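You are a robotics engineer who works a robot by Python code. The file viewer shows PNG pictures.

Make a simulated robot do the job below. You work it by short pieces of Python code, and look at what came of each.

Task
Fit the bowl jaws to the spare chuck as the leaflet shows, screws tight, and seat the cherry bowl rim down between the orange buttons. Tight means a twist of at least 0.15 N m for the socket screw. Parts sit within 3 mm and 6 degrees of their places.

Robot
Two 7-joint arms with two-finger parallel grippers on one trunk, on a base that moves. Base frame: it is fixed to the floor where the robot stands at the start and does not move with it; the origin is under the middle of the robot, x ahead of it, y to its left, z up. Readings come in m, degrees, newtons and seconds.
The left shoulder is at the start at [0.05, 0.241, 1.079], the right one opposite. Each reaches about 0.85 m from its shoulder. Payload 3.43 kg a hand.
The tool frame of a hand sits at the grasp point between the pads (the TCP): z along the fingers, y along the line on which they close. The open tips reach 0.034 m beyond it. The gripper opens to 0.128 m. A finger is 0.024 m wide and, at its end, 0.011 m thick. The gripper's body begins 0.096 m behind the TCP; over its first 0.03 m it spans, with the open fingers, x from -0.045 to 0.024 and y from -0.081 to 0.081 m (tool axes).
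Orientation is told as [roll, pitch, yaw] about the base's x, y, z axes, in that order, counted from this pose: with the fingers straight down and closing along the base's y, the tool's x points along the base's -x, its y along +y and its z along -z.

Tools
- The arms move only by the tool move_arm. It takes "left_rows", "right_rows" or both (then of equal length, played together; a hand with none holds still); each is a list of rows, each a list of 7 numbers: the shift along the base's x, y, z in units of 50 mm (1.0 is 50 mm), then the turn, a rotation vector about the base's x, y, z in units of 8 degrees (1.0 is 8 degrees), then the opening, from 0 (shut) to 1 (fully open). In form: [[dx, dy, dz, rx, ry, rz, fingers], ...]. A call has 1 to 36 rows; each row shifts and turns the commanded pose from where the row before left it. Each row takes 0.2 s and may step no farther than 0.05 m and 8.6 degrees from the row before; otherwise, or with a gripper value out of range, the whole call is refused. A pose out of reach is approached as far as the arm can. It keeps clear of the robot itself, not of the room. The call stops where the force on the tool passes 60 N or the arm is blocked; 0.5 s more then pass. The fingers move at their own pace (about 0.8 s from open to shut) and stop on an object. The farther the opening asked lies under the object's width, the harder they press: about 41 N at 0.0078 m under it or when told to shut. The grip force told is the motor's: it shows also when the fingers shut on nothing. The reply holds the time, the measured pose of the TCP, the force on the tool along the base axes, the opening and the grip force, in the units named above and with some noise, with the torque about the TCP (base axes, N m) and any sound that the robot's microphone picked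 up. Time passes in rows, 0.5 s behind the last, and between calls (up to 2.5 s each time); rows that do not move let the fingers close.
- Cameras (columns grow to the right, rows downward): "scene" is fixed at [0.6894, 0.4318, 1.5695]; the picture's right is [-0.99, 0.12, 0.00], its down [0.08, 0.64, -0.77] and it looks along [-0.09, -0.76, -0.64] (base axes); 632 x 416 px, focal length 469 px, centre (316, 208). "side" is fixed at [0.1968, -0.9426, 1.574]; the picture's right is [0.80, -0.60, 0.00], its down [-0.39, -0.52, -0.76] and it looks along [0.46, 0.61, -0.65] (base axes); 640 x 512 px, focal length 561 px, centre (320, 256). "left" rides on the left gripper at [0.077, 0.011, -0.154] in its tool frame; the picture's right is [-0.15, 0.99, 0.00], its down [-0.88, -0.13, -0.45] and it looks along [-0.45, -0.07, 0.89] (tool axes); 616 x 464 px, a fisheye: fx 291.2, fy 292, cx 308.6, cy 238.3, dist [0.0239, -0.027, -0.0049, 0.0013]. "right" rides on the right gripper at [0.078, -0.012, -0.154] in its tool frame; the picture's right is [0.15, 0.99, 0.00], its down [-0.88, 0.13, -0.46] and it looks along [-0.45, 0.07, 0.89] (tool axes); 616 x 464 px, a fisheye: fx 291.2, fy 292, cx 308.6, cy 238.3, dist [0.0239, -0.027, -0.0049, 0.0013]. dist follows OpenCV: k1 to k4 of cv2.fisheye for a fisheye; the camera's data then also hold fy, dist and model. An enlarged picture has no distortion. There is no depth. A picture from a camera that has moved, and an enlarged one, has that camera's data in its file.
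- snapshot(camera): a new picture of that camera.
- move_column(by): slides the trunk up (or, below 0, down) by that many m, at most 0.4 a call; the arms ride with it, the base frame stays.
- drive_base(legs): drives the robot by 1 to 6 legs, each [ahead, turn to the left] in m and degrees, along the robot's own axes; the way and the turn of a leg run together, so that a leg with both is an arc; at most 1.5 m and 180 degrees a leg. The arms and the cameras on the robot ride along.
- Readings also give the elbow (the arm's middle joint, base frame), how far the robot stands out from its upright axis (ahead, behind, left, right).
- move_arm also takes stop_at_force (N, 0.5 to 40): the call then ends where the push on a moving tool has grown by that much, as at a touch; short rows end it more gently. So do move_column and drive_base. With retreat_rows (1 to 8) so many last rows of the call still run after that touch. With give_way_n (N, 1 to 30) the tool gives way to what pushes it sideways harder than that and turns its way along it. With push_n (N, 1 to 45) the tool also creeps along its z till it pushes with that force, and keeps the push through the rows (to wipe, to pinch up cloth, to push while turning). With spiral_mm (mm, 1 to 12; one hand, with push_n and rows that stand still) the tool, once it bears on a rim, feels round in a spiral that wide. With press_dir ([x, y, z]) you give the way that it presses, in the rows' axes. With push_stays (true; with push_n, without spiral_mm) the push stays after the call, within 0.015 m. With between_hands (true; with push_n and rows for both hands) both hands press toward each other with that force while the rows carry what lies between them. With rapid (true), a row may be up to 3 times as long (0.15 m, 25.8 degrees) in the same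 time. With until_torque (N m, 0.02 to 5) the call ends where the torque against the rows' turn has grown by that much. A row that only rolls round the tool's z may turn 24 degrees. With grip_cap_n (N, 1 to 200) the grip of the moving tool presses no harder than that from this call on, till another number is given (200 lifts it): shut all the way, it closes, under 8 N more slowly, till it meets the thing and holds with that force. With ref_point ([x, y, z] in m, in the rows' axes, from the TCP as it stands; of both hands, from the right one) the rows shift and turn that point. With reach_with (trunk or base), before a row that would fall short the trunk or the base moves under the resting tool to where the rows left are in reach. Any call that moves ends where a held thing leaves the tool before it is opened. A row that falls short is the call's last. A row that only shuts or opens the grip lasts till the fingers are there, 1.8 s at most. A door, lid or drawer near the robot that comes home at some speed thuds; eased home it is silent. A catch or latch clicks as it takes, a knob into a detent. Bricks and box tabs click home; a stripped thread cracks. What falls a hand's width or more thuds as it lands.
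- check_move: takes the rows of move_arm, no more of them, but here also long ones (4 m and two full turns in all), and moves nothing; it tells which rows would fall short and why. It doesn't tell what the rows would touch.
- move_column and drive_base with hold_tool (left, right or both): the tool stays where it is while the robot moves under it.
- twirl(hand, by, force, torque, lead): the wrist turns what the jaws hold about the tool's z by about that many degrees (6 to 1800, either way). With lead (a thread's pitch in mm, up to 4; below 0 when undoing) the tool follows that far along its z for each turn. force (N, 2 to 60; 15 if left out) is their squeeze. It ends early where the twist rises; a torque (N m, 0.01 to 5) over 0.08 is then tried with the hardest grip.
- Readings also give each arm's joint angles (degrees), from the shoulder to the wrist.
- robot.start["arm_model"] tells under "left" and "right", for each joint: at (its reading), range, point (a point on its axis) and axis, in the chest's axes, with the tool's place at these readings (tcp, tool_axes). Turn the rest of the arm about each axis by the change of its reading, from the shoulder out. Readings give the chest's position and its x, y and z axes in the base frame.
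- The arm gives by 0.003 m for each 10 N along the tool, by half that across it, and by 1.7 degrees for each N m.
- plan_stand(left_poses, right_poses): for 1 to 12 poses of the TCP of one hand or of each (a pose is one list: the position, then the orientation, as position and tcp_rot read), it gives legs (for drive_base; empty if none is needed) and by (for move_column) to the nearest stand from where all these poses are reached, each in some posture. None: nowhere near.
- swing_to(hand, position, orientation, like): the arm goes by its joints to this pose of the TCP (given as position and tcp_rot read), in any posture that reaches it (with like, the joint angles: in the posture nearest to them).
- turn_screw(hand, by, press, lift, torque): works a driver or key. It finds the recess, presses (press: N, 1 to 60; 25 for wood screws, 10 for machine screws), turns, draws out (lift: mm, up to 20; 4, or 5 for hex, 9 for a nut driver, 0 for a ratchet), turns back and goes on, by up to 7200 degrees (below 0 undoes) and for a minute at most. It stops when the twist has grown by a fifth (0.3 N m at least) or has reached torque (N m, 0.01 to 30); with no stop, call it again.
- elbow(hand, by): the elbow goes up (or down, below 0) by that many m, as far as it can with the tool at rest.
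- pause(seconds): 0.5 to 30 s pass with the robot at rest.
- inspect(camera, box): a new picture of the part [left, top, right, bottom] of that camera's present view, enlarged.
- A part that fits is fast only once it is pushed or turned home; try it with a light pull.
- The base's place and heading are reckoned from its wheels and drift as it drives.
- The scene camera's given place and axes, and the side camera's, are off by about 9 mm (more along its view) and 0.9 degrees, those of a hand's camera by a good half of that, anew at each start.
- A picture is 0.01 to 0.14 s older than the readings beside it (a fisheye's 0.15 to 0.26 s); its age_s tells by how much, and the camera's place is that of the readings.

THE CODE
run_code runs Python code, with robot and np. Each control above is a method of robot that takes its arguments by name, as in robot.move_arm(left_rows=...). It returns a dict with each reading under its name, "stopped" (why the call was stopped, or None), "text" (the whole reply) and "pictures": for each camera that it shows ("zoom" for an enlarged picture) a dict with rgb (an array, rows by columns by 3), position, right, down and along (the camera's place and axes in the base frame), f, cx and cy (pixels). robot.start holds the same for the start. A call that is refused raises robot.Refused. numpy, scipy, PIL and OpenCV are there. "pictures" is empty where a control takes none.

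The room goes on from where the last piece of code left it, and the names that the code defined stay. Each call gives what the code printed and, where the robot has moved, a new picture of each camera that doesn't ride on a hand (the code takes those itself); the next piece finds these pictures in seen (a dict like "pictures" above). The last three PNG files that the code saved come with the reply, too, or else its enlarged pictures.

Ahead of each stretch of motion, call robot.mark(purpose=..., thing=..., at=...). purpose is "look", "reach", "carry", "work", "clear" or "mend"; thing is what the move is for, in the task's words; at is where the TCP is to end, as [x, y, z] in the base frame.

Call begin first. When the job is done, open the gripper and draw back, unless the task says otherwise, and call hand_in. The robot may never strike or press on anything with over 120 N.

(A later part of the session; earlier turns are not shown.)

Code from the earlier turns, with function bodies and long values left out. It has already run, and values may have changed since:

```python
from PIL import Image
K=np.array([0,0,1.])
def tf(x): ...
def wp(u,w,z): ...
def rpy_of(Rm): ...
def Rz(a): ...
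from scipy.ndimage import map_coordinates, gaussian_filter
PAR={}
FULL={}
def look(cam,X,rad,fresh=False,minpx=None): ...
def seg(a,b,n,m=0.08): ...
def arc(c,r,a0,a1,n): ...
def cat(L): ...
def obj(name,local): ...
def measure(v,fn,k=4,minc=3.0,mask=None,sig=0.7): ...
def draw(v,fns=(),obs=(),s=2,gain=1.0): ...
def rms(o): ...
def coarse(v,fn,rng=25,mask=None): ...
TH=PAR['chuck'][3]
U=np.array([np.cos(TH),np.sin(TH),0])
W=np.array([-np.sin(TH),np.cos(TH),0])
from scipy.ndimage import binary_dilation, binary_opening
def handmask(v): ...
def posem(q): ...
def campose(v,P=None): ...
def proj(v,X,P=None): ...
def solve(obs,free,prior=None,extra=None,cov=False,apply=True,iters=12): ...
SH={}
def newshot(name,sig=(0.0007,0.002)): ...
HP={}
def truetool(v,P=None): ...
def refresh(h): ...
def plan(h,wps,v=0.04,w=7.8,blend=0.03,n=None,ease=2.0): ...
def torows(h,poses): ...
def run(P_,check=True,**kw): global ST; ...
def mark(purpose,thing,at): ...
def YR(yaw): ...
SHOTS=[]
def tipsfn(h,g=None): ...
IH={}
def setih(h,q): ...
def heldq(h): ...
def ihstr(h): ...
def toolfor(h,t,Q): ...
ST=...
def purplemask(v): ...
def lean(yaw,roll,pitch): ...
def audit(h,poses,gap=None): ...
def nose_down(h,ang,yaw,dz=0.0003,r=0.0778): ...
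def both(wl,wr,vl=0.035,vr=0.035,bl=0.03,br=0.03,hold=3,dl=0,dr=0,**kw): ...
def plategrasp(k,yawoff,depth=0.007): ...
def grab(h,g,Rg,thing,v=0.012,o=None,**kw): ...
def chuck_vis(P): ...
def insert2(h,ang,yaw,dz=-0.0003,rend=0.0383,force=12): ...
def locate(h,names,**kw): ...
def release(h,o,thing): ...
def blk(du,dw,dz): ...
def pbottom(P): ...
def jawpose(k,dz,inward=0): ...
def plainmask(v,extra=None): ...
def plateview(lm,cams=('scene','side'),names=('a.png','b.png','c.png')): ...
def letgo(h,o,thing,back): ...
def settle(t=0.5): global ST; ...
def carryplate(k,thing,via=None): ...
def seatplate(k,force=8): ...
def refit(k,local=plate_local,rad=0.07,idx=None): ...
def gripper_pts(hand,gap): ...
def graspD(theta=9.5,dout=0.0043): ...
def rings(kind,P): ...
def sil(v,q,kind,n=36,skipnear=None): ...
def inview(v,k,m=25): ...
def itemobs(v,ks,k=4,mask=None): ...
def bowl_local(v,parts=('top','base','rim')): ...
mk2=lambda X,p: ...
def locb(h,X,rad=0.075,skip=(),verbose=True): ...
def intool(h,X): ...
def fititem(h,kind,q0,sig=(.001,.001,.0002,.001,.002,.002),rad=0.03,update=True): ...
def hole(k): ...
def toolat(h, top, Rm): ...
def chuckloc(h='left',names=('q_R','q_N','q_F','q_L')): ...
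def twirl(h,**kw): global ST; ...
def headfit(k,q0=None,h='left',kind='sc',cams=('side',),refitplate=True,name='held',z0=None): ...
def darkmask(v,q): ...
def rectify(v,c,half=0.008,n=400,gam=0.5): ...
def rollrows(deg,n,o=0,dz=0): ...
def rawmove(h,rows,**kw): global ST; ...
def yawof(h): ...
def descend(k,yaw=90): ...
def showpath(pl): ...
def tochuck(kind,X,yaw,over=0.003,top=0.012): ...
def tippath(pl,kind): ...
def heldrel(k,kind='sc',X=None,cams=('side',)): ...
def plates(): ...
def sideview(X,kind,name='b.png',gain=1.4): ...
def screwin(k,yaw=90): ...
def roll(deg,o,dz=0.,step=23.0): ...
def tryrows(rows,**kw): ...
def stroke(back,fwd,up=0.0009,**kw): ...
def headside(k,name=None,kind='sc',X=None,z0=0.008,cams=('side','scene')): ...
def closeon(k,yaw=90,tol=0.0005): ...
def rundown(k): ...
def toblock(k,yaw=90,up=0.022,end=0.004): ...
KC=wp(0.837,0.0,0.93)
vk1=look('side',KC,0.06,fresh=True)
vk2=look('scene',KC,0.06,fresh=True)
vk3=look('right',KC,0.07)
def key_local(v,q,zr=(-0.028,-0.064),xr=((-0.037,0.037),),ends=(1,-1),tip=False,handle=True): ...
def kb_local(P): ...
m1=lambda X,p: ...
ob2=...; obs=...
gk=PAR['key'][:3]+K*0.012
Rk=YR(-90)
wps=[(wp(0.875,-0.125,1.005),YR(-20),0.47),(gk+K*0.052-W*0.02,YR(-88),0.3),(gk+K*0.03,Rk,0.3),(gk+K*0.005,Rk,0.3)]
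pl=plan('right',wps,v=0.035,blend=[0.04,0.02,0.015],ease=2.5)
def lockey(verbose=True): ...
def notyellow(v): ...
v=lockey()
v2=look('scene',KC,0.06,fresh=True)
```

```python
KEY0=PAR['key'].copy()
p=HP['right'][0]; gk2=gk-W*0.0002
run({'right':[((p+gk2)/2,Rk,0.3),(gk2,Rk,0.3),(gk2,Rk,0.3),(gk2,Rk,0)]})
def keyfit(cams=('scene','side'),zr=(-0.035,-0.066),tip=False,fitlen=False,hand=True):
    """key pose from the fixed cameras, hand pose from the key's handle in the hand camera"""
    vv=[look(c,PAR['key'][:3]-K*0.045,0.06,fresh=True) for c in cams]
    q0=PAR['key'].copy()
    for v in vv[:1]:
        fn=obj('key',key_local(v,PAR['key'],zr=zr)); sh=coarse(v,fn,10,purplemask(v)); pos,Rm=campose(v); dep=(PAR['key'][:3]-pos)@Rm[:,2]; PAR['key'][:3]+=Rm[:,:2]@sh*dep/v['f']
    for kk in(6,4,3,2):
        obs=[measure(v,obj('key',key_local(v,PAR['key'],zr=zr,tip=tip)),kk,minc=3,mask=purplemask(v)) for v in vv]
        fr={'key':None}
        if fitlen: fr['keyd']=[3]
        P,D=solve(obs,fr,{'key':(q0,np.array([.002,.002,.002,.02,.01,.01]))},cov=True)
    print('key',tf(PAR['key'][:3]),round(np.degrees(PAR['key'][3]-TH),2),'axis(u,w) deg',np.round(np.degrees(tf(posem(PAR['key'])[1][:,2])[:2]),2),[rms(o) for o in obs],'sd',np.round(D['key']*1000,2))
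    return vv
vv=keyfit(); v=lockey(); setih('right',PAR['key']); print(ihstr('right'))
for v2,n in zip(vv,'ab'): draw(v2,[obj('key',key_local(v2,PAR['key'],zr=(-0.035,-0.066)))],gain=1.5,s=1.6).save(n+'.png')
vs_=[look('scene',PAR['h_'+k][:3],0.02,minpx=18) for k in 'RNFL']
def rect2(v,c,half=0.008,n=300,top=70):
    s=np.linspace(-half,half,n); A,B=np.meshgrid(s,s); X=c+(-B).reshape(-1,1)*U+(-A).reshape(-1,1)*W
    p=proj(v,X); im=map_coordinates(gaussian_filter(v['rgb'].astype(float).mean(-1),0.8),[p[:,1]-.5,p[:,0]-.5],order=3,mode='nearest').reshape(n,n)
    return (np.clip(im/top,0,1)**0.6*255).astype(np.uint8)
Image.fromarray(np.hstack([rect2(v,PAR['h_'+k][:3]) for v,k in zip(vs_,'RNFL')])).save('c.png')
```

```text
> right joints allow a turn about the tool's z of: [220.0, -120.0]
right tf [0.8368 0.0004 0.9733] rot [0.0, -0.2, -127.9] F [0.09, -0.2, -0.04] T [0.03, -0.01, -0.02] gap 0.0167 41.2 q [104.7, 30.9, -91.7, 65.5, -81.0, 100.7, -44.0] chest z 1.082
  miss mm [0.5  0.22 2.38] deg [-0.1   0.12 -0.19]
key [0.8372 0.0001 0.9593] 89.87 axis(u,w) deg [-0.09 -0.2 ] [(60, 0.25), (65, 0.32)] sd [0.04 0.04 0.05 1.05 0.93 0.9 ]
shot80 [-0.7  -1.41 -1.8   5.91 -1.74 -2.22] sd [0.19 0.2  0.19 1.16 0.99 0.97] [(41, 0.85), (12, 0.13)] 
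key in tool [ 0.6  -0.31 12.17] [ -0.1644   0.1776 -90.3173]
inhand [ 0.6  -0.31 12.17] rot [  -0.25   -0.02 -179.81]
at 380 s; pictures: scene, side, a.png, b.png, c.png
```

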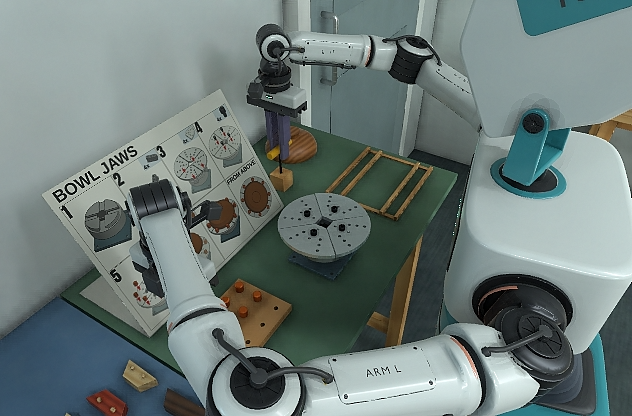

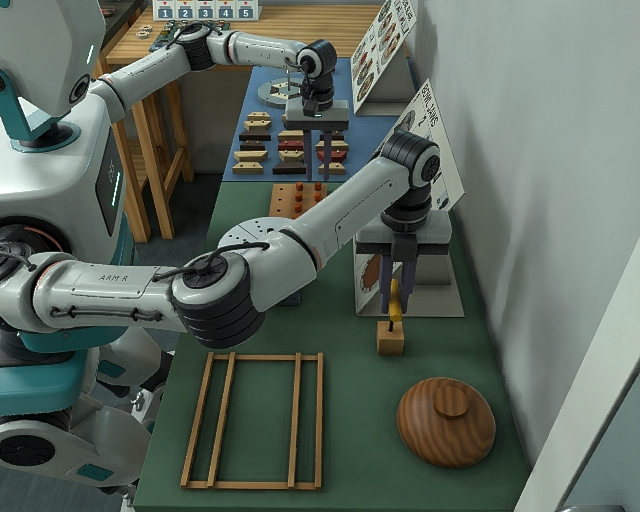

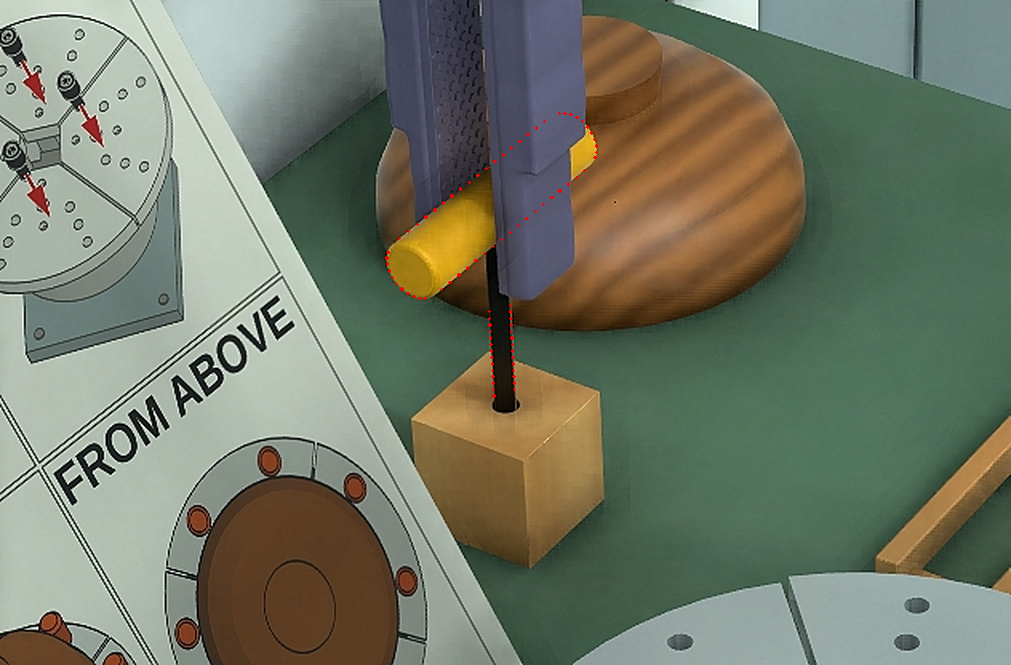

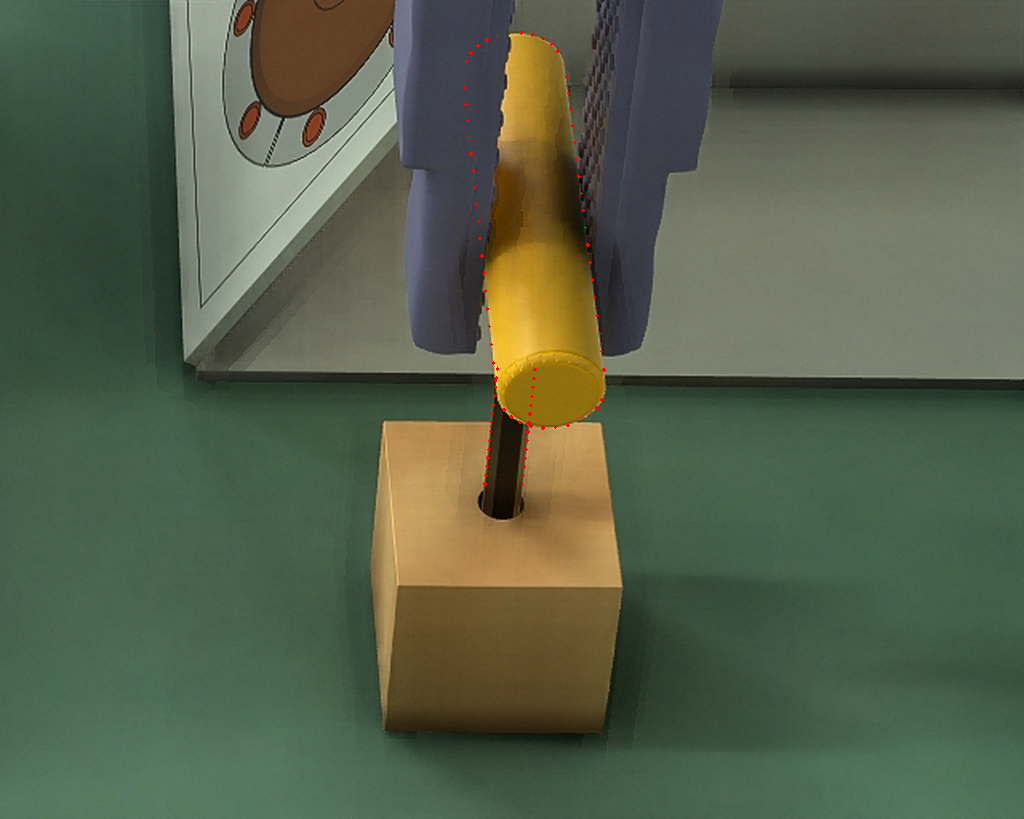

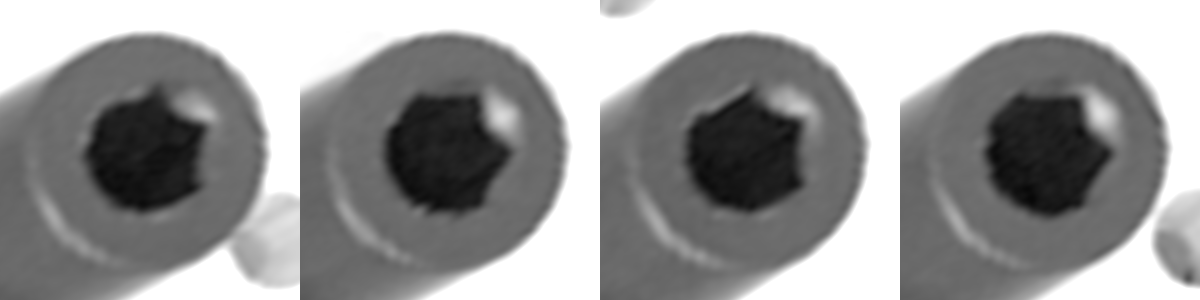

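```python
def hexphase(v,c):
    th=np.radians(np.arange(0,360,3)); rr=np.linspace(0.0029,0.0035,5)
    X=np.array([c+r*(np.cos(t)*U+np.sin(t)*W) for t in th for r in rr]); p=proj(v,X)
    im=map_coordinates(gaussian_filter(v['rgb'].astype(float).mean(-1),0.7),[p[:,1]-.5,p[:,0]-.5],order=1).reshape(len(th),-1)
    g=np.minimum(im,np.percentile(im,70)).mean(1); z=(-g*np.exp(6j*th)).mean(); return round(np.degrees(np.angle(z))/6,1),round(abs(z),2)
for k,v in zip('RNFL',vs_): print(k,hexphase(v,PAR['h_'+k][:3]))
HEX={'R':-8.,'N':-30.,'F':-3.,'L':-31.}   # corner angle, ccw from +u
def keypose(tip,yaw):   # key upright, handle at `yaw` from +u
    Q=Rz(np.degrees(TH)+yaw); return toolfor('right',tip+K*PAR['keyd'][3],Q)
PAR['keyd'][3]=0.110
kyaw=HEX['F']+90
hv=keypose(PAR['h_F'][:3]+K*0.003,kyaw); p0,Rm=HP['right']
wps=[(p0+K*0.065,Rm,0),(wp(0.775,0.055,hv[0][2]+0.012),hv[1],0),(hv[0]+K*0.012,hv[1],0),(hv[0],hv[1],0)]
pl=plan('right',wps,v=0.03,blend=[0.018,0.04,0.02],ease=2.5); audit('right',pl,gap=0.017)
for p,R_,o in pl: print(np.round(tf(p+R_@IH['right'][0]-K*0.11),3))
mark('carry','hex key',hv[0]-K*0.015)
run({'right':pl+[pl[-1]]*4})
PAR['key']=heldq('right')
v1=look('scene',PAR['key'][:3]-K*0.06,0.07,fresh=True); v2=look('side',PAR['key'][:3]-K*0.06,0.07,fresh=True); v3=look('right',PAR['key'][:3]-K*0.06,0.1)
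for v,n in zip((v1,v2,v3),'abc'): draw(v,[obj('key',key_local(v,PAR['key'],zr=(-0.035,-0.09)))],gain=1.5,s=1.6).save(n+'.png')
```

```text
R (np.float64(-11.1), np.float64(1.03))
N (np.float64(27.9), np.float64(0.67))
F (np.float64(-1.1), np.float64(0.88))
L (np.float64(26.8), np.float64(0.38))
0 [ 0.837 -0.     0.945] reach 0.537 [(('tip', 'key'), -5), (('fing', 'key'), 12)]
1 [ 0.837 -0.     0.965] reach 0.542 [(('tip', 'key'), -3), (('fing', 'key'), 30)]
2 [0.837 0.    0.993] reach 0.550 [(('tip', 'key'), 24), (('body', 'leaf'), 53)]
3 [0.823 0.012 1.014] reach 0.548 [(('tip', 'key'), 44), (('tip', 'leaf'), 51)]
4 [0.805 0.029 1.029] reach 0.541 [(('tip', 'leaf'), 58), (('tip', 'key'), 60)]
5 [0.786 0.045 1.042] reach 0.535 [(('tip', 'leaf'), 74), (('tip', 'key'), 78)]
6 [0.765 0.063 1.05 ] reach 0.526 [(('tip', 'key'), 95), (('tip', 'leaf'), 95)]
7 [0.744 0.082 1.052] reach 0.517 [(('tip', 'key'), 112), (('tip', 'leaf'), 115)]
8 [0.723 0.101 1.052] reach 0.507 [(('tip', 'key'), 131), (('tip', 'leaf'), 134)]
9 [0.701 0.119 1.052] reach 0.498 [(('tip', 'leaf'), 152), (('tip', 'key'), 152)]
10 [0.68  0.138 1.052] reach 0.492 [(('tip', 'leaf'), 171), (('tip', 'key'), 176)]
11 [0.667 0.149 1.047] reach 0.486 [(('tip', 'leaf'), 179), (('tip', 'key'), 188)]
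12 [0.667 0.149 1.04 ] reach 0.483 [(('tip', 'leaf'), 176), (('tip', 'key'), 185)]
[0.837 0.    0.857]
[0.837 0.    0.877]
[0.836 0.001 0.905]
[0.823 0.013 0.926]
[0.805 0.029 0.94 ]
[0.786 0.046 0.954]
[0.765 0.064 0.962]
[0.744 0.083 0.964]
[0.723 0.101 0.964]
[0.701 0.12  0.964]
[0.68  0.139 0.964]
[0.667 0.15  0.959]
[0.667 0.15  0.952]
  > right joints allow a turn about the tool's z of: [210.0, -170.0]
right tf [0.6659 0.149  1.0756] rot [0.1, -0.2, -130.8] F [0.05, -0.18, -0.78] T [0.01, 0.0, 0.01] gap 0.0167 41.5 q [123.5, 17.5, -92.9, 83.4, -59.0, 100.8, -8.5] chest z 1.0812
  miss mm [-1.25  0.15  1.43] deg [-0.43 -0.15  0.12]
at 383 s; pictures: scene, side, a.png, b.png, c.png
```

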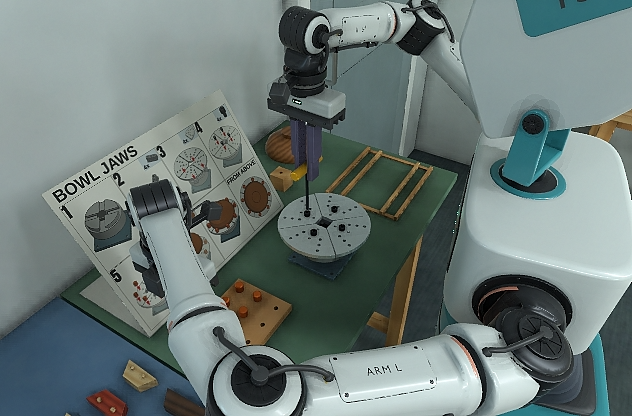

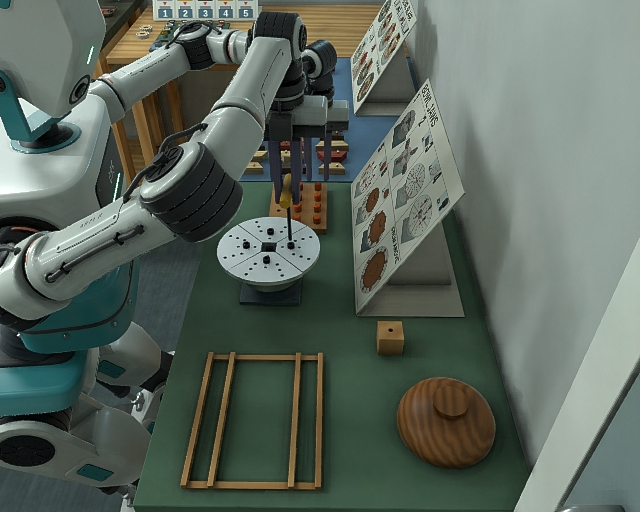

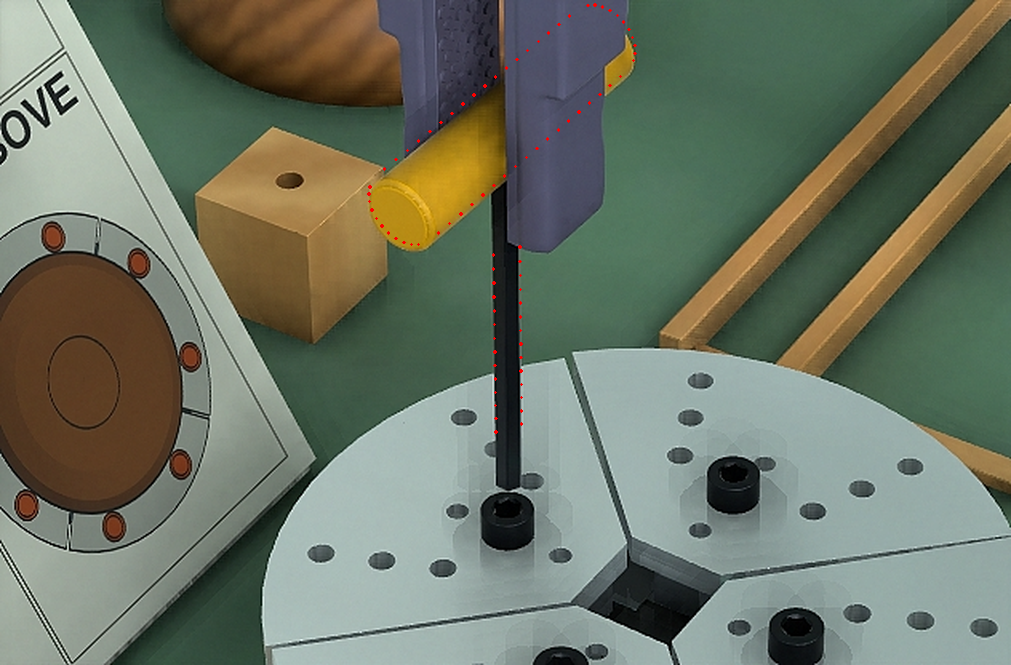

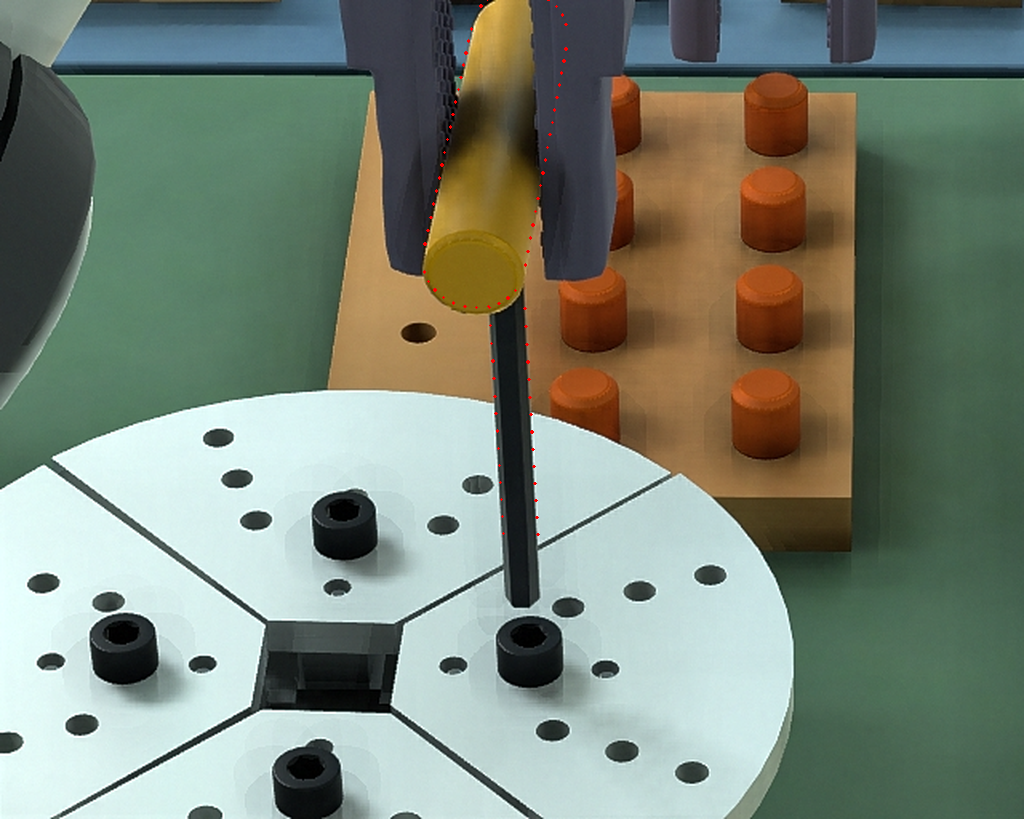

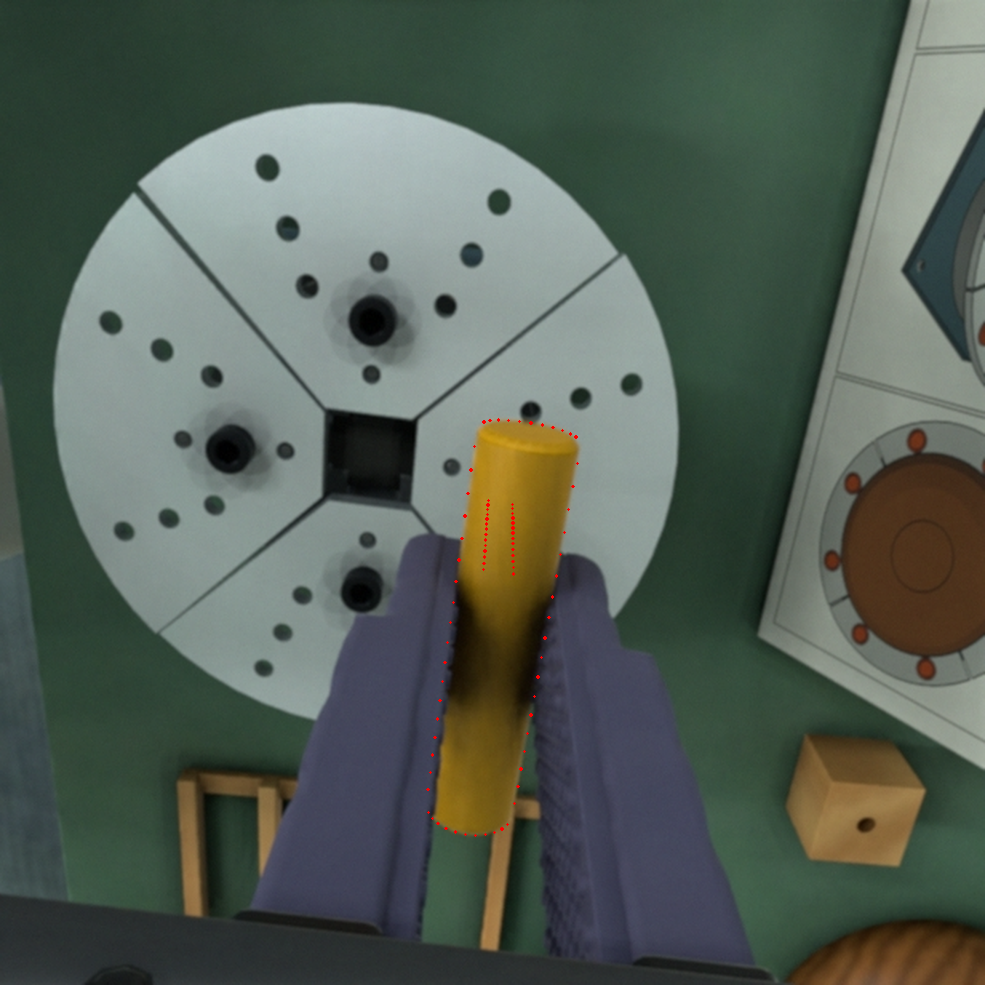

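```python
PAR['keyd'][3]=0.105
vv=keyfit(zr=(-0.04,-0.100))
def keytip(): t,Q=posem(PAR['key']); return t-Q[:,2]*PAR['keyd'][3]
def tipflat(v,q):
    t,Q=posem(q); c=(campose(v)[0]-t)@Q; az=np.degrees(np.arctan2(c[1],c[0]))
    return lambda P: arc([0,0,-P['keyd'][3]],0.0022,az-30,az+30,6)
vt=[look(c,keytip(),0.015,minpx=18) for c in('scene','side')]
for kk in(10,4):
    oo=[measure(v,obj('key',tipflat(v,PAR['key'])),kk,minc=4) for v in vt]; solve(oo,{'keyd':[3]})
print(PAR['keyd'],[rms(o) for o in oo]); print('tip rel head',np.round(tf(keytip()-PAR['h_F'][:3])*1000,2))
for v,n in zip(vt,'ab'): draw(v,[obj('key',key_local(v,PAR['key'],zr=(-0.085,-0.103))),obj('key',tipflat(v,PAR['key']))],gain=1.8,s=1.4).save(n+'.png')
locate('right',['q_R','q_N','q_L'],keep=False); setih('right',PAR['key']); print(ihstr('right'))
```

```text
key [0.6659 0.1505 1.062 ] 87.09 axis(u,w) deg [-0.16 -0.1 ] [(58, 0.25), (71, 0.27)] sd [0.03 0.04 0.04 0.97 0.93 0.55]
[0.009  0.0398 0.0029 0.1046] [(6, 0.47), (6, 0.68)]
tip rel head [-0.92  0.72  8.07]
shot81 corr [ 0.48  0.45 -0.38  2.18 -0.8   0.23] sd [0.3  0.3  0.15 0.99 1.05 0.26] {'q_R': ((86, 0.09), 0.16), 'q_N': ((164, 0.13), 0.16), 'q_L': ((164, 0.17), 0.19)} 
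  tool [0.6662 0.1504 1.0753] [  0.0938  -0.1287 -93.0531] reading-tool [-0.33 -1.49  0.29]
inhand [ 0.02 -0.33 13.33] rot [  -0.06   -0.24 -179.86]
at 383 s; pictures: a.png, b.png
```

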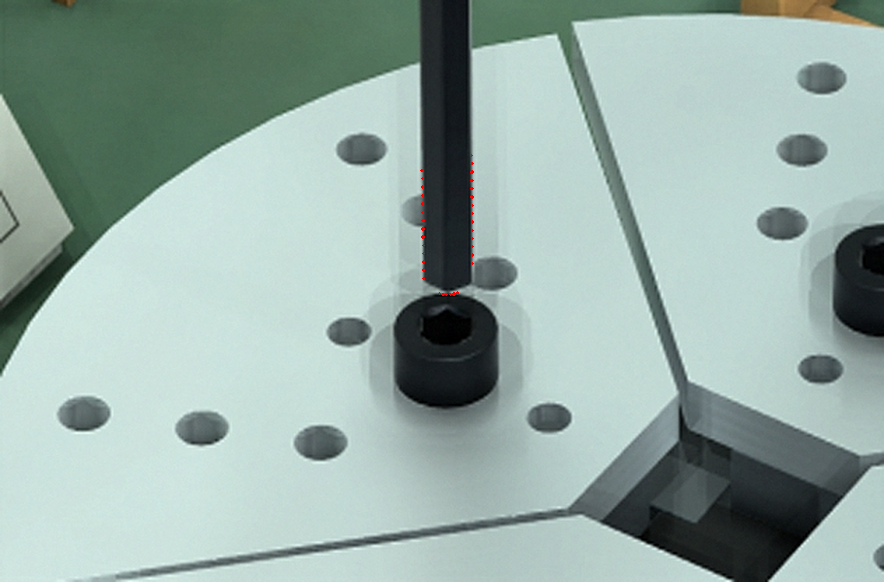

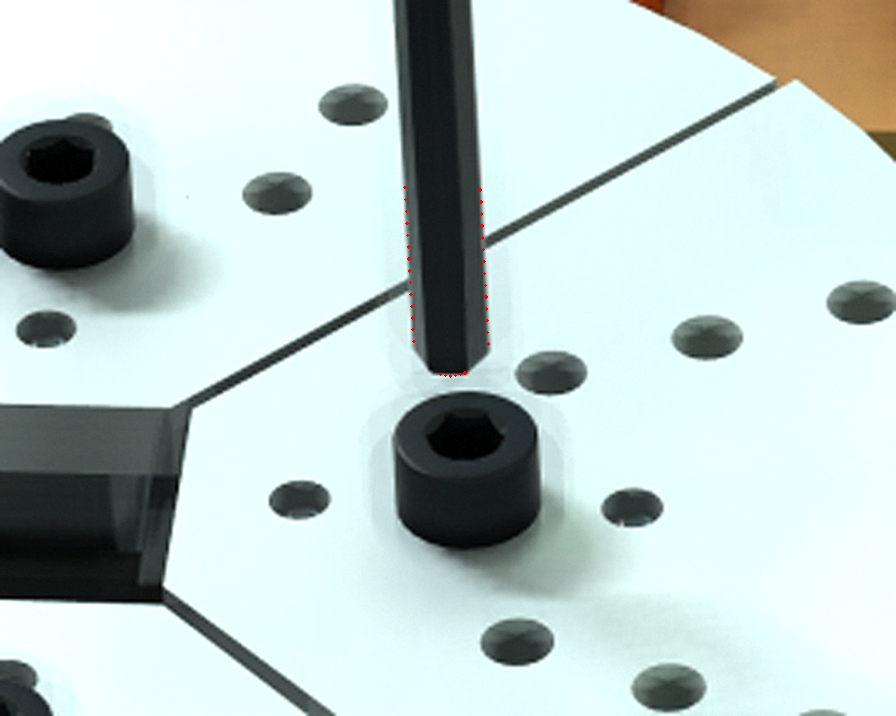

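```python
PAR['keyd'][3]=0.104
def keysee(k,show=True):
    """key from the fixed cameras; the hand's pose follows from the grip"""
    PAR['key']=heldq('right'); vv=keyfit(zr=(-0.04,-0.094))
    t,Q=posem(PAR['key']); HP['right']=toolfor('right',t,Q)
    X=PAR['h_'+k][:3] if k in HEX else PAR[k][:3]
    print('tip rel head',np.round(tf(keytip()-X)*1000,2))
    if show:
        vt=[look(c,X,0.015,minpx=18) for c in('scene','side')]
        ims=[draw(v,[obj('key',key_local(v,PAR['key'],zr=(-0.085,-0.103)))],gain=1.8,s=1).resize((600,int(600*v['rgb'].shape[0]/v['rgb'].shape[1]))) for v in vt]
        im=Image.new('RGB',(1200,480)); im.paste(ims[0],(0,0)); im.paste(ims[1],(600,0)); im.save('a.png')
def keyto(k,zs,yaw,hold=3,**kw):
    X=PAR['h_'+k][:3] if k in HEX else PAR[k][:3]
    poses=[keypose(X+K*z,yaw)+(0,) for z in zs]; run({'right':poses+[poses[-1]]*hold},**kw)
kyaw=88
mark('work','socket screw',keypose(PAR['h_F'][:3]-K*0.004,kyaw)[0])
keyto('F',[0.0065,0.004,0.002,0.0013],kyaw); keysee('F')
```

```text
> right joints allow a turn about the tool's z of: [210.0, -170.0]
right tf [0.6686 0.1493 1.0682] rot [-0.1, -0.3, -129.9] F [-0.05, -0.24, -0.72] T [0.01, 0.01, -0.01] gap 0.0167 41.4 q [122.7, 17.8, -93.1, 83.7, -59.5, 100.5, -9.4] chest z 1.0812
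  miss mm [ 0.57 -1.33  1.4 ] deg [-0.04  0.2  -0.03]
key [0.6679 0.1492 1.0555] 87.99 axis(u,w) deg [0.1  0.02] [(55, 0.19), (70, 0.33)] sd [0.03 0.04 0.04 0.98 0.95 0.57]
tip rel head [ 0.58 -0.76  2.27]
at 385 s; pictures: scene, side, a.png
```

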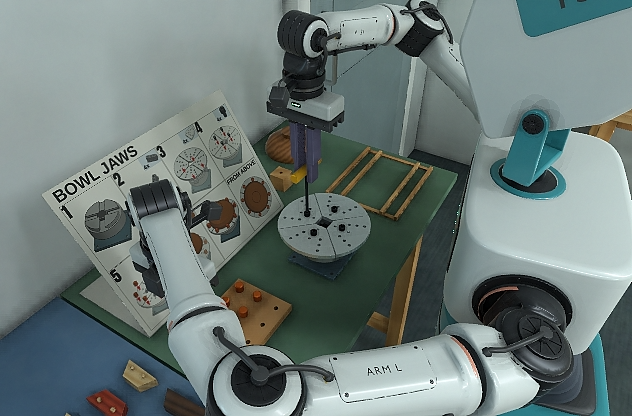

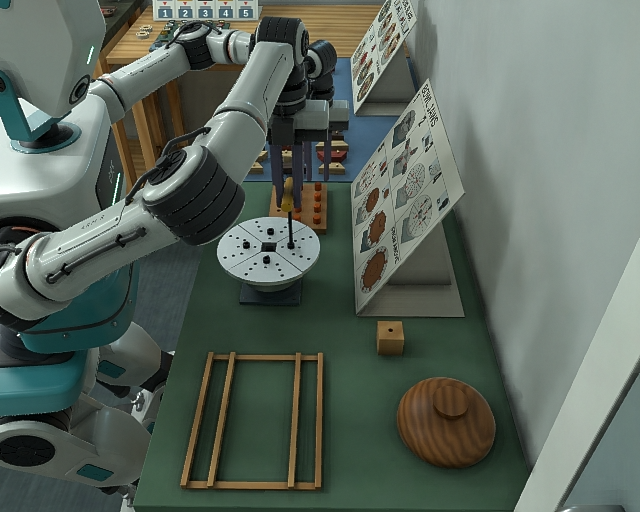

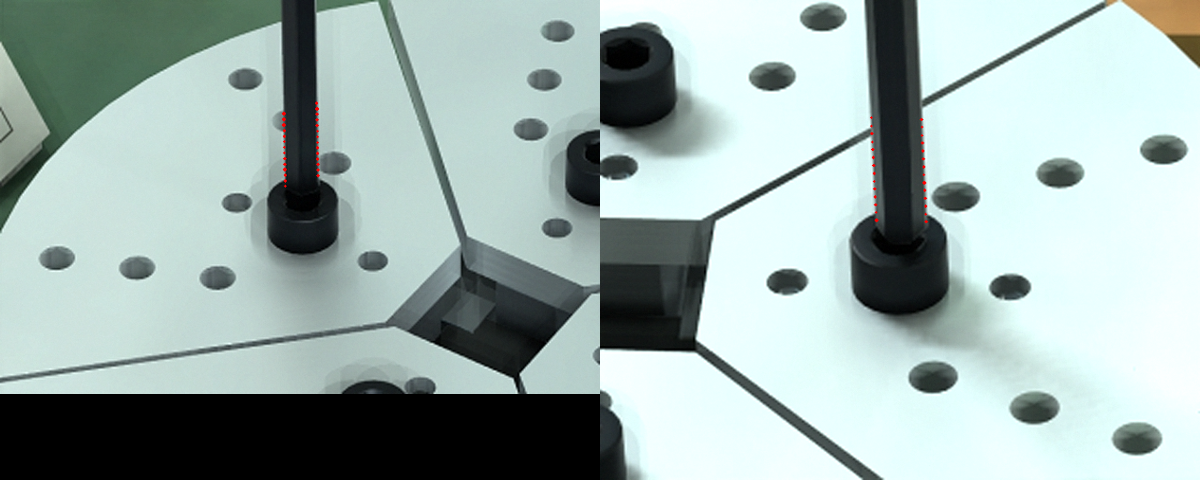

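```python
def keyin(k,yaw,gain=0.55,force=5):
    X=PAR['h_'+k][:3]; e=keytip()-X; z0=e[2]; e[2]=0; X=X+e*(1-gain)
    zs=[z for z in(0.006,0.004,0.0025,0.0015) if z<z0-0.0005]+[0.0007,0,-0.0008,-0.0018,-0.003,-0.0042,-0.0054,-0.0066]
    poses=[keypose(X+K*z,yaw)+(0,) for z in zs]; run({'right':poses+[poses[-1]]*2},stop_at_force=force); keysee(k)
keyin('F',kyaw)
```

```text
> right joints allow a turn about the tool's z of: [210.0, -170.0]
  > stopped in row 10 (right hand): the force on the tool changed by as much as was asked; the commanded pose now lies on the row's line, as far along as the tool got
right tf [0.6668 0.15   1.0626] rot [0.0, -0.4, -129.9] F [0.3, -0.4, 0.6] T [0.02, -0.03, 0.04] gap 0.0167 40.8 q [122.1, 18.0, -93.2, 84.8, -60.0, 99.7, -8.9] chest z 1.0812
key [0.6672 0.1502 1.0486] 87.95 axis(u,w) deg [0.06 0.02] [(55, 0.22), (68, 0.33)] sd [0.03 0.04 0.04 1.02 0.95 0.58]
tip rel head [-0.1   0.21 -4.67]
at 388 s; pictures: scene, side, a.png
```

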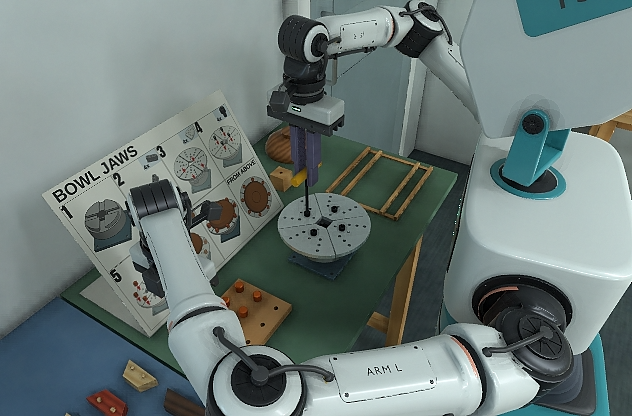

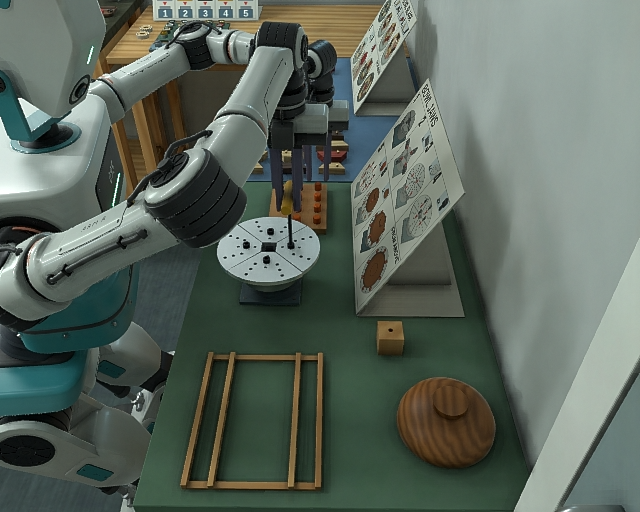

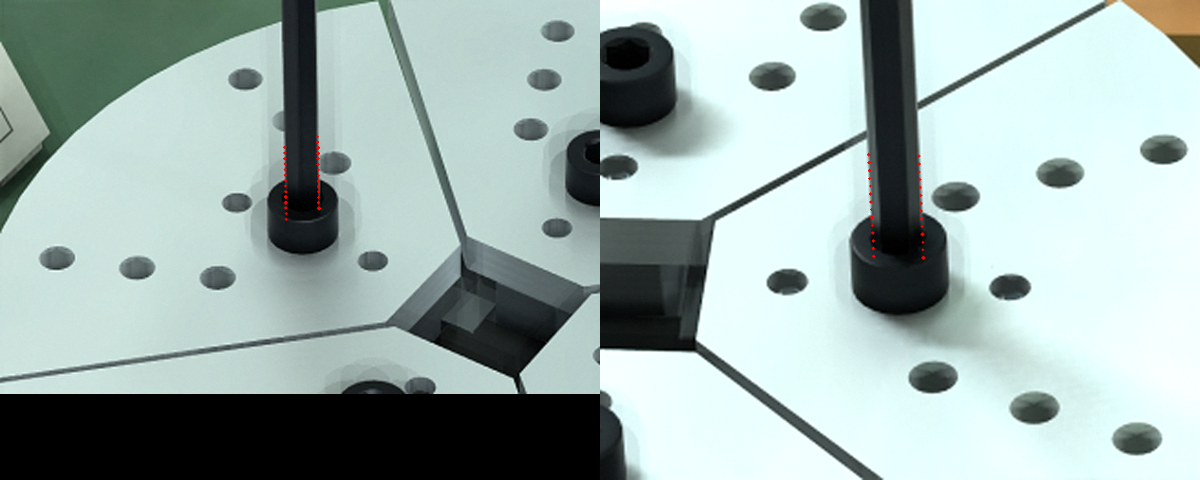

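```python
def keyturn(k,rate=2.0,n=36,tq=0.3):
    y0=yawof('right'); t0=ST['t']; mark('work','socket screw',HP['right'][0])
    rawmove('right',[[0,0,-0.0002/0.05/n,0,0,-rate/8,0]]*n,until_torque=tq)
    print('turned',round(y0-yawof('right'),1),'time',round(ST['t']-t0,1),'torque',ST['right_torque'],ST['stopped'])
keyturn('F'); keysee('F'); refit('q_F',idx=[0,1,3])
```

```text
> right joints allow a turn about the tool's z of: [160.0, -220.0]
  > stopped in row 26 (right hand): the torque grew by the amount asked; the commanded pose is now the measured one
right tf [0.6673 0.1499 1.0625] rot [0.0, -0.2, 179.1] F [-0.5, 0.0, 0.1] T [0.0, -0.01, 0.13] gap 0.0167 41.1 q [127.4, 17.5, -100.8, 84.8, -54.6, 95.0, 39.0] chest z 1.082
turned 50.9 time 8.4 torque [0.0, -0.01, 0.13] stopped in row 26 (right hand): the torque grew by the amount asked; the commanded pose is now the measured one
key [0.6672 0.15   1.0486] 37.05 axis(u,w) deg [-0.03  0.07] [(70, 0.51), (69, 0.3)] sd [0.03 0.04 0.03 1.49 1.32 0.66]
tip rel head [ 0.13 -0.08 -4.68]
q_F scene (154, 0.1) (154, 0.47)
q_F side (158, 0.1) (158, 0.57)
q_F [39.7487 -0.2443 16.766 ] -2.175057692311472 [0.0497 0.0291]
at 396 s; pictures: scene, side, a.png
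```

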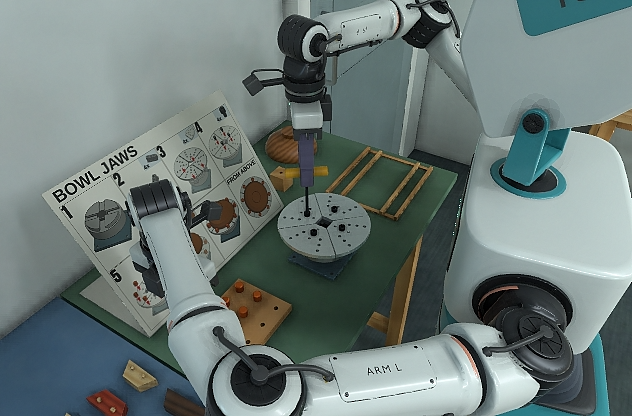

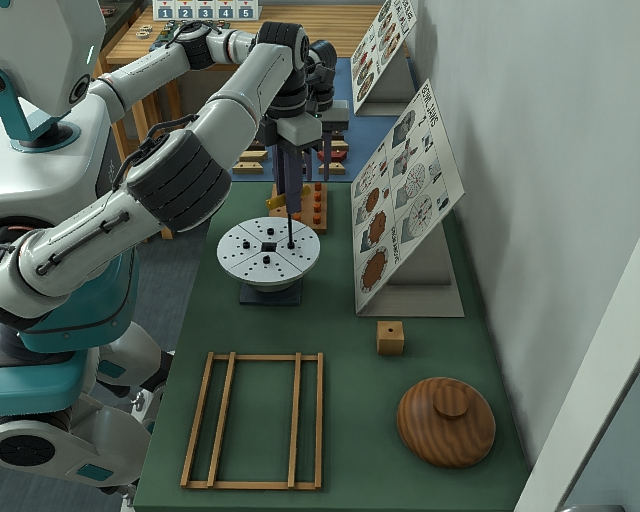

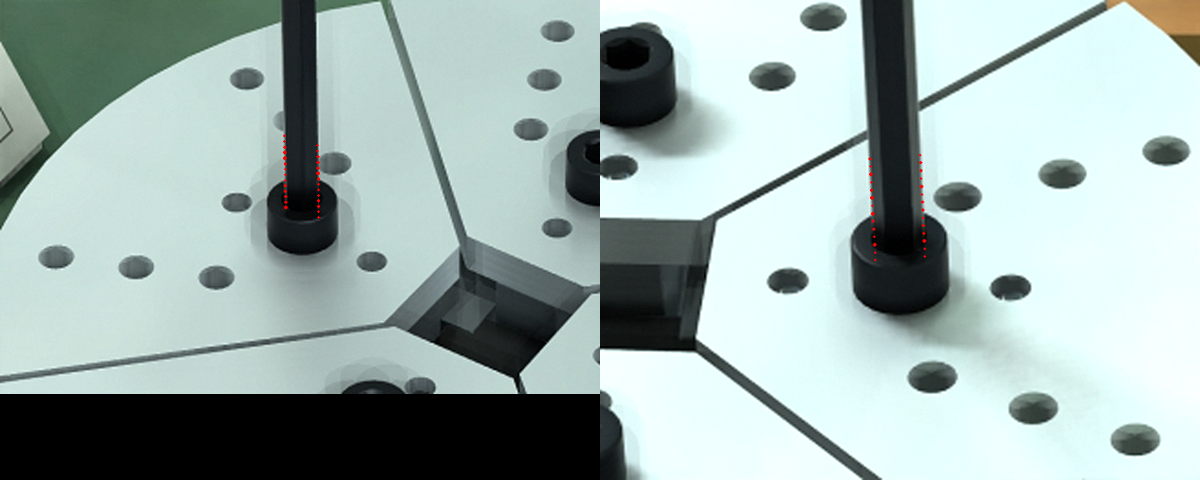

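```python
HEX.update({'L':-32.,'N':-31.,'R':-9.})
def keynext(k,yaw):
    p0,Rm=HP['right']; R1=Rz(1.5)@Rm; hv=keypose(PAR['h_'+k][:3]+K*0.0025,yaw); zt=hv[0][2]+0.007
    d=hv[0]-p0; d[2]=0
    pl=[(p0+K*0.0005,R1,0),(p0+K*0.003,R1,0),(p0+K*0.008,R1,0)]
    save=HP['right']; HP['right']=pl[-1][:2]
    pl+=plan('right',[(np.r_[p0[:2],zt]+d*0.08,R1,0),(np.r_[hv[0][:2],zt]-d*0.08,hv[1],0),(hv[0],hv[1],0)],v=0.02,blend=0.008,ease=2)
    HP['right']=save
    mark('carry','hex key',hv[0]-K*0.007); run({'right':pl+[pl[-1]]*3}); keysee(k)
kyaw=58; keynext('L',kyaw)
```

```text
> right joints allow a turn about the tool's z of: [180.0, -200.0]
right tf [0.627  0.1893 1.0704] rot [-0.1, -0.6, -159.6] F [0.33, -0.24, -0.92] T [0.0, 0.02, 0.05] gap 0.0167 40.9 q [126.3, 11.7, -94.8, 84.8, -54.5, 96.4, 25.9] chest z 1.082
  miss mm [ 0.53 -0.92  1.44] deg [-0.    0.16  0.17]
key [0.6273 0.1898 1.0559] 58.13 axis(u,w) deg [0.32 0.17] [(69, 0.21), (66, 0.38)] sd [0.03 0.04 0.03 1.24 1.22 0.6 ]
tip rel head [-0.65 -0.65  2.63]
at 398 s; pictures: scene, side, a.png
```

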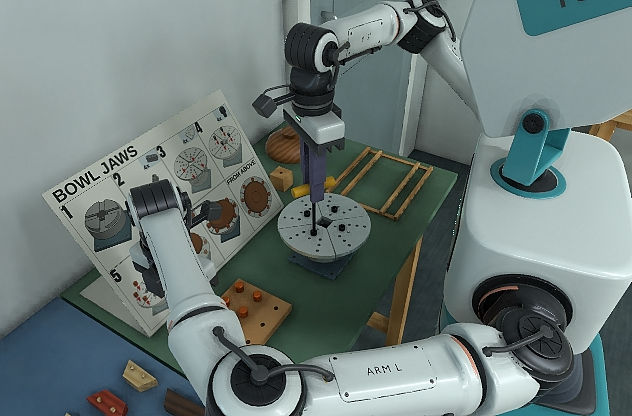

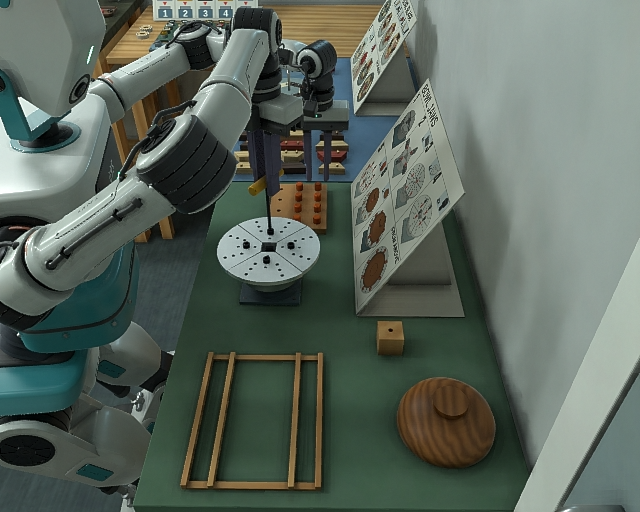

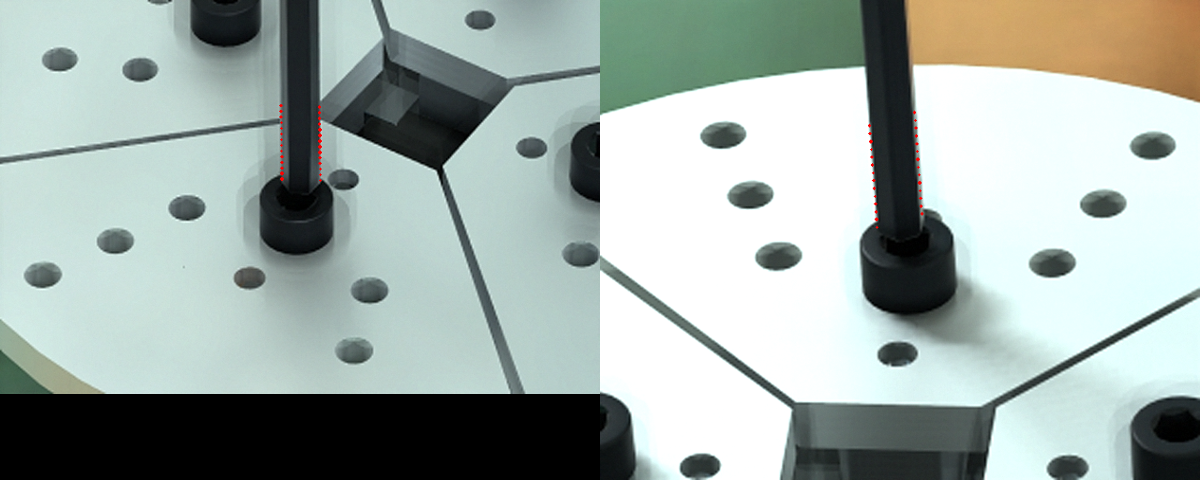

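```python
def keyjob(k,yaw):
    mark('work','socket screw',keypose(PAR['h_'+k][:3]-K*0.0047,yaw)[0])
    keyin(k,yaw,gain=0.7)
    if keytip()[2]-PAR['h_'+k][2]>-0.0035: print('NOT IN'); return
    keyturn(k); keysee(k); refit('q_'+k,idx=[0,1,3])
keyjob('L',kyaw)
```

```text
> right joints allow a turn about the tool's z of: [180.0, -200.0]
right tf [0.6253 0.1891 1.0618] rot [0.0, 0.0, -159.6] F [-0.53, -0.42, 2.41] T [-0.03, 0.06, -0.02] gap 0.0167 41.6 q [125.9, 12.1, -95.0, 86.3, -55.3, 95.1, 26.6] chest z 1.0821
  miss mm [-0.77 -0.17  2.58] deg [ 0.03 -0.29  0.27]
key [0.627  0.1902 1.0487] 58.13 axis(u,w) deg [-0.16 -0.09] [(69, 0.19), (65, 0.27)] sd [0.03 0.04 0.03 1.26 1.23 0.62]
tip rel head [-0.17  0.18 -4.57]
  > right joints allow a turn about the tool's z of: [160.0, -220.0]
  > stopped in row 11 (right hand): the torque grew by the amount asked; the commanded pose is now the measured one
right tf [0.6255 0.1893 1.0617] rot [0.1, 0.0, -179.9] F [0.9, 0.4, 0.1] T [0.01, 0.02, 0.09] gap 0.0167 41.0 q [128.8, 11.7, -98.9, 86.2, -52.3, 92.8, 45.0] chest z 1.082
turned 20.1 time 4.9 torque [0.01, 0.02, 0.09] stopped in row 11 (right hand): the torque grew by the amount asked; the commanded pose is now the measured one
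key [0.6269 0.1902 1.0486] 38.01 axis(u,w) deg [-0.34  0.24] [(65, 0.43), (71, 0.36)] sd [0.04 0.04 0.03 1.45 1.48 0.68]
tip rel head [ 0.11 -0.42 -4.65]
q_L scene (159, 0.13) (159, 0.23)
q_L side (153, 0.09) (153, 0.15)
q_L [ 0.2583 39.7303 16.7992] 87.96950126689981 [0.0304 0.0263]
at 406 s; pictures: scene, side, a.png
```

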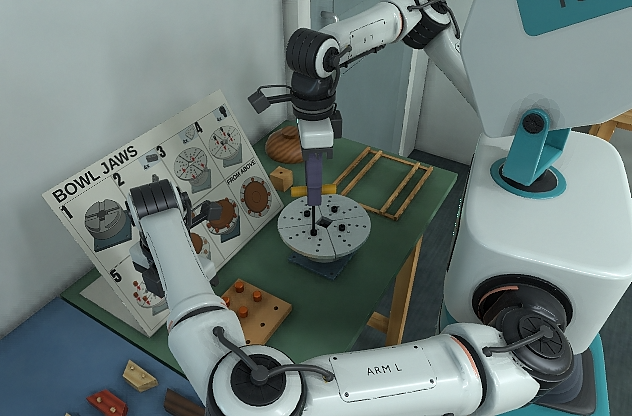

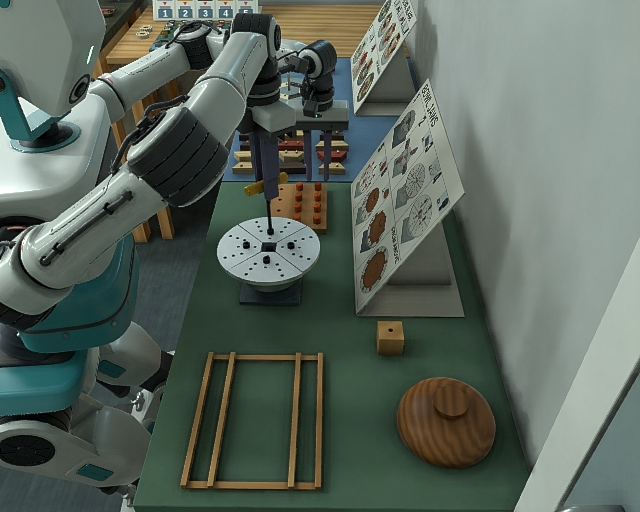

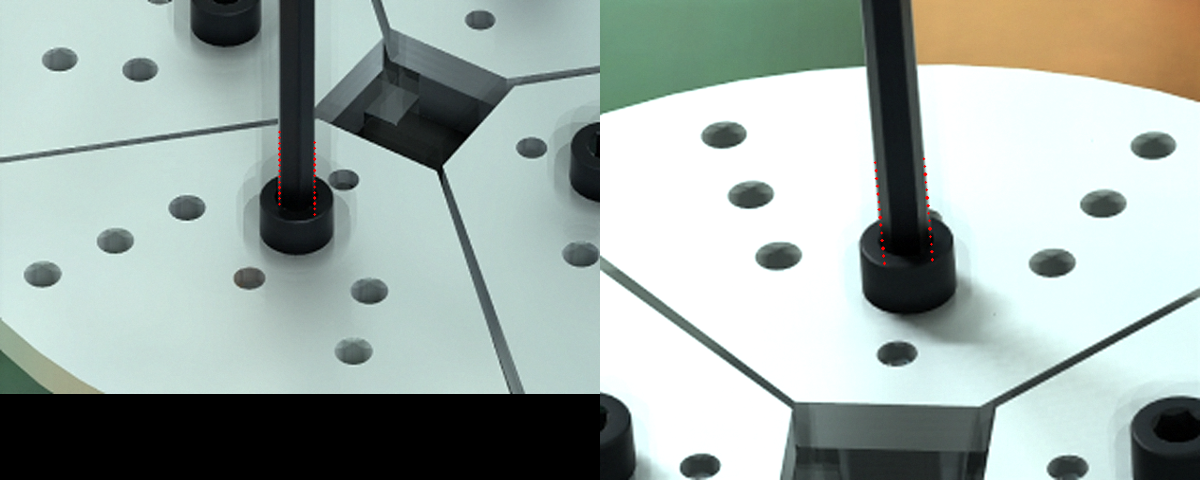

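```python
kyaw=59; keynext('N',kyaw)
```

```text
> right joints allow a turn about the tool's z of: [180.0, -210.0]
right tf [0.5878 0.1505 1.0701] rot [-0.4, -0.1, -159.0] F [-0.04, -0.05, -0.58] T [0.0, 0.03, 0.0] gap 0.0167 41.3 q [128.6, 20.0, -92.5, 98.8, -52.1, 94.7, 31.4] chest z 1.0821
  miss mm [ 1.28  0.76 -0.66] deg [ 0.5  -0.15 -0.07]
key [0.5874 0.1505 1.0555] 59.04 axis(u,w) deg [ 0.27 -0.44] [(67, 0.18), (66, 0.26)] sd [0.03 0.04 0.03 1.23 1.45 0.64]
tip rel head [-0.36  0.95  2.29]
at 408 s; pictures: scene, side, a.png
```

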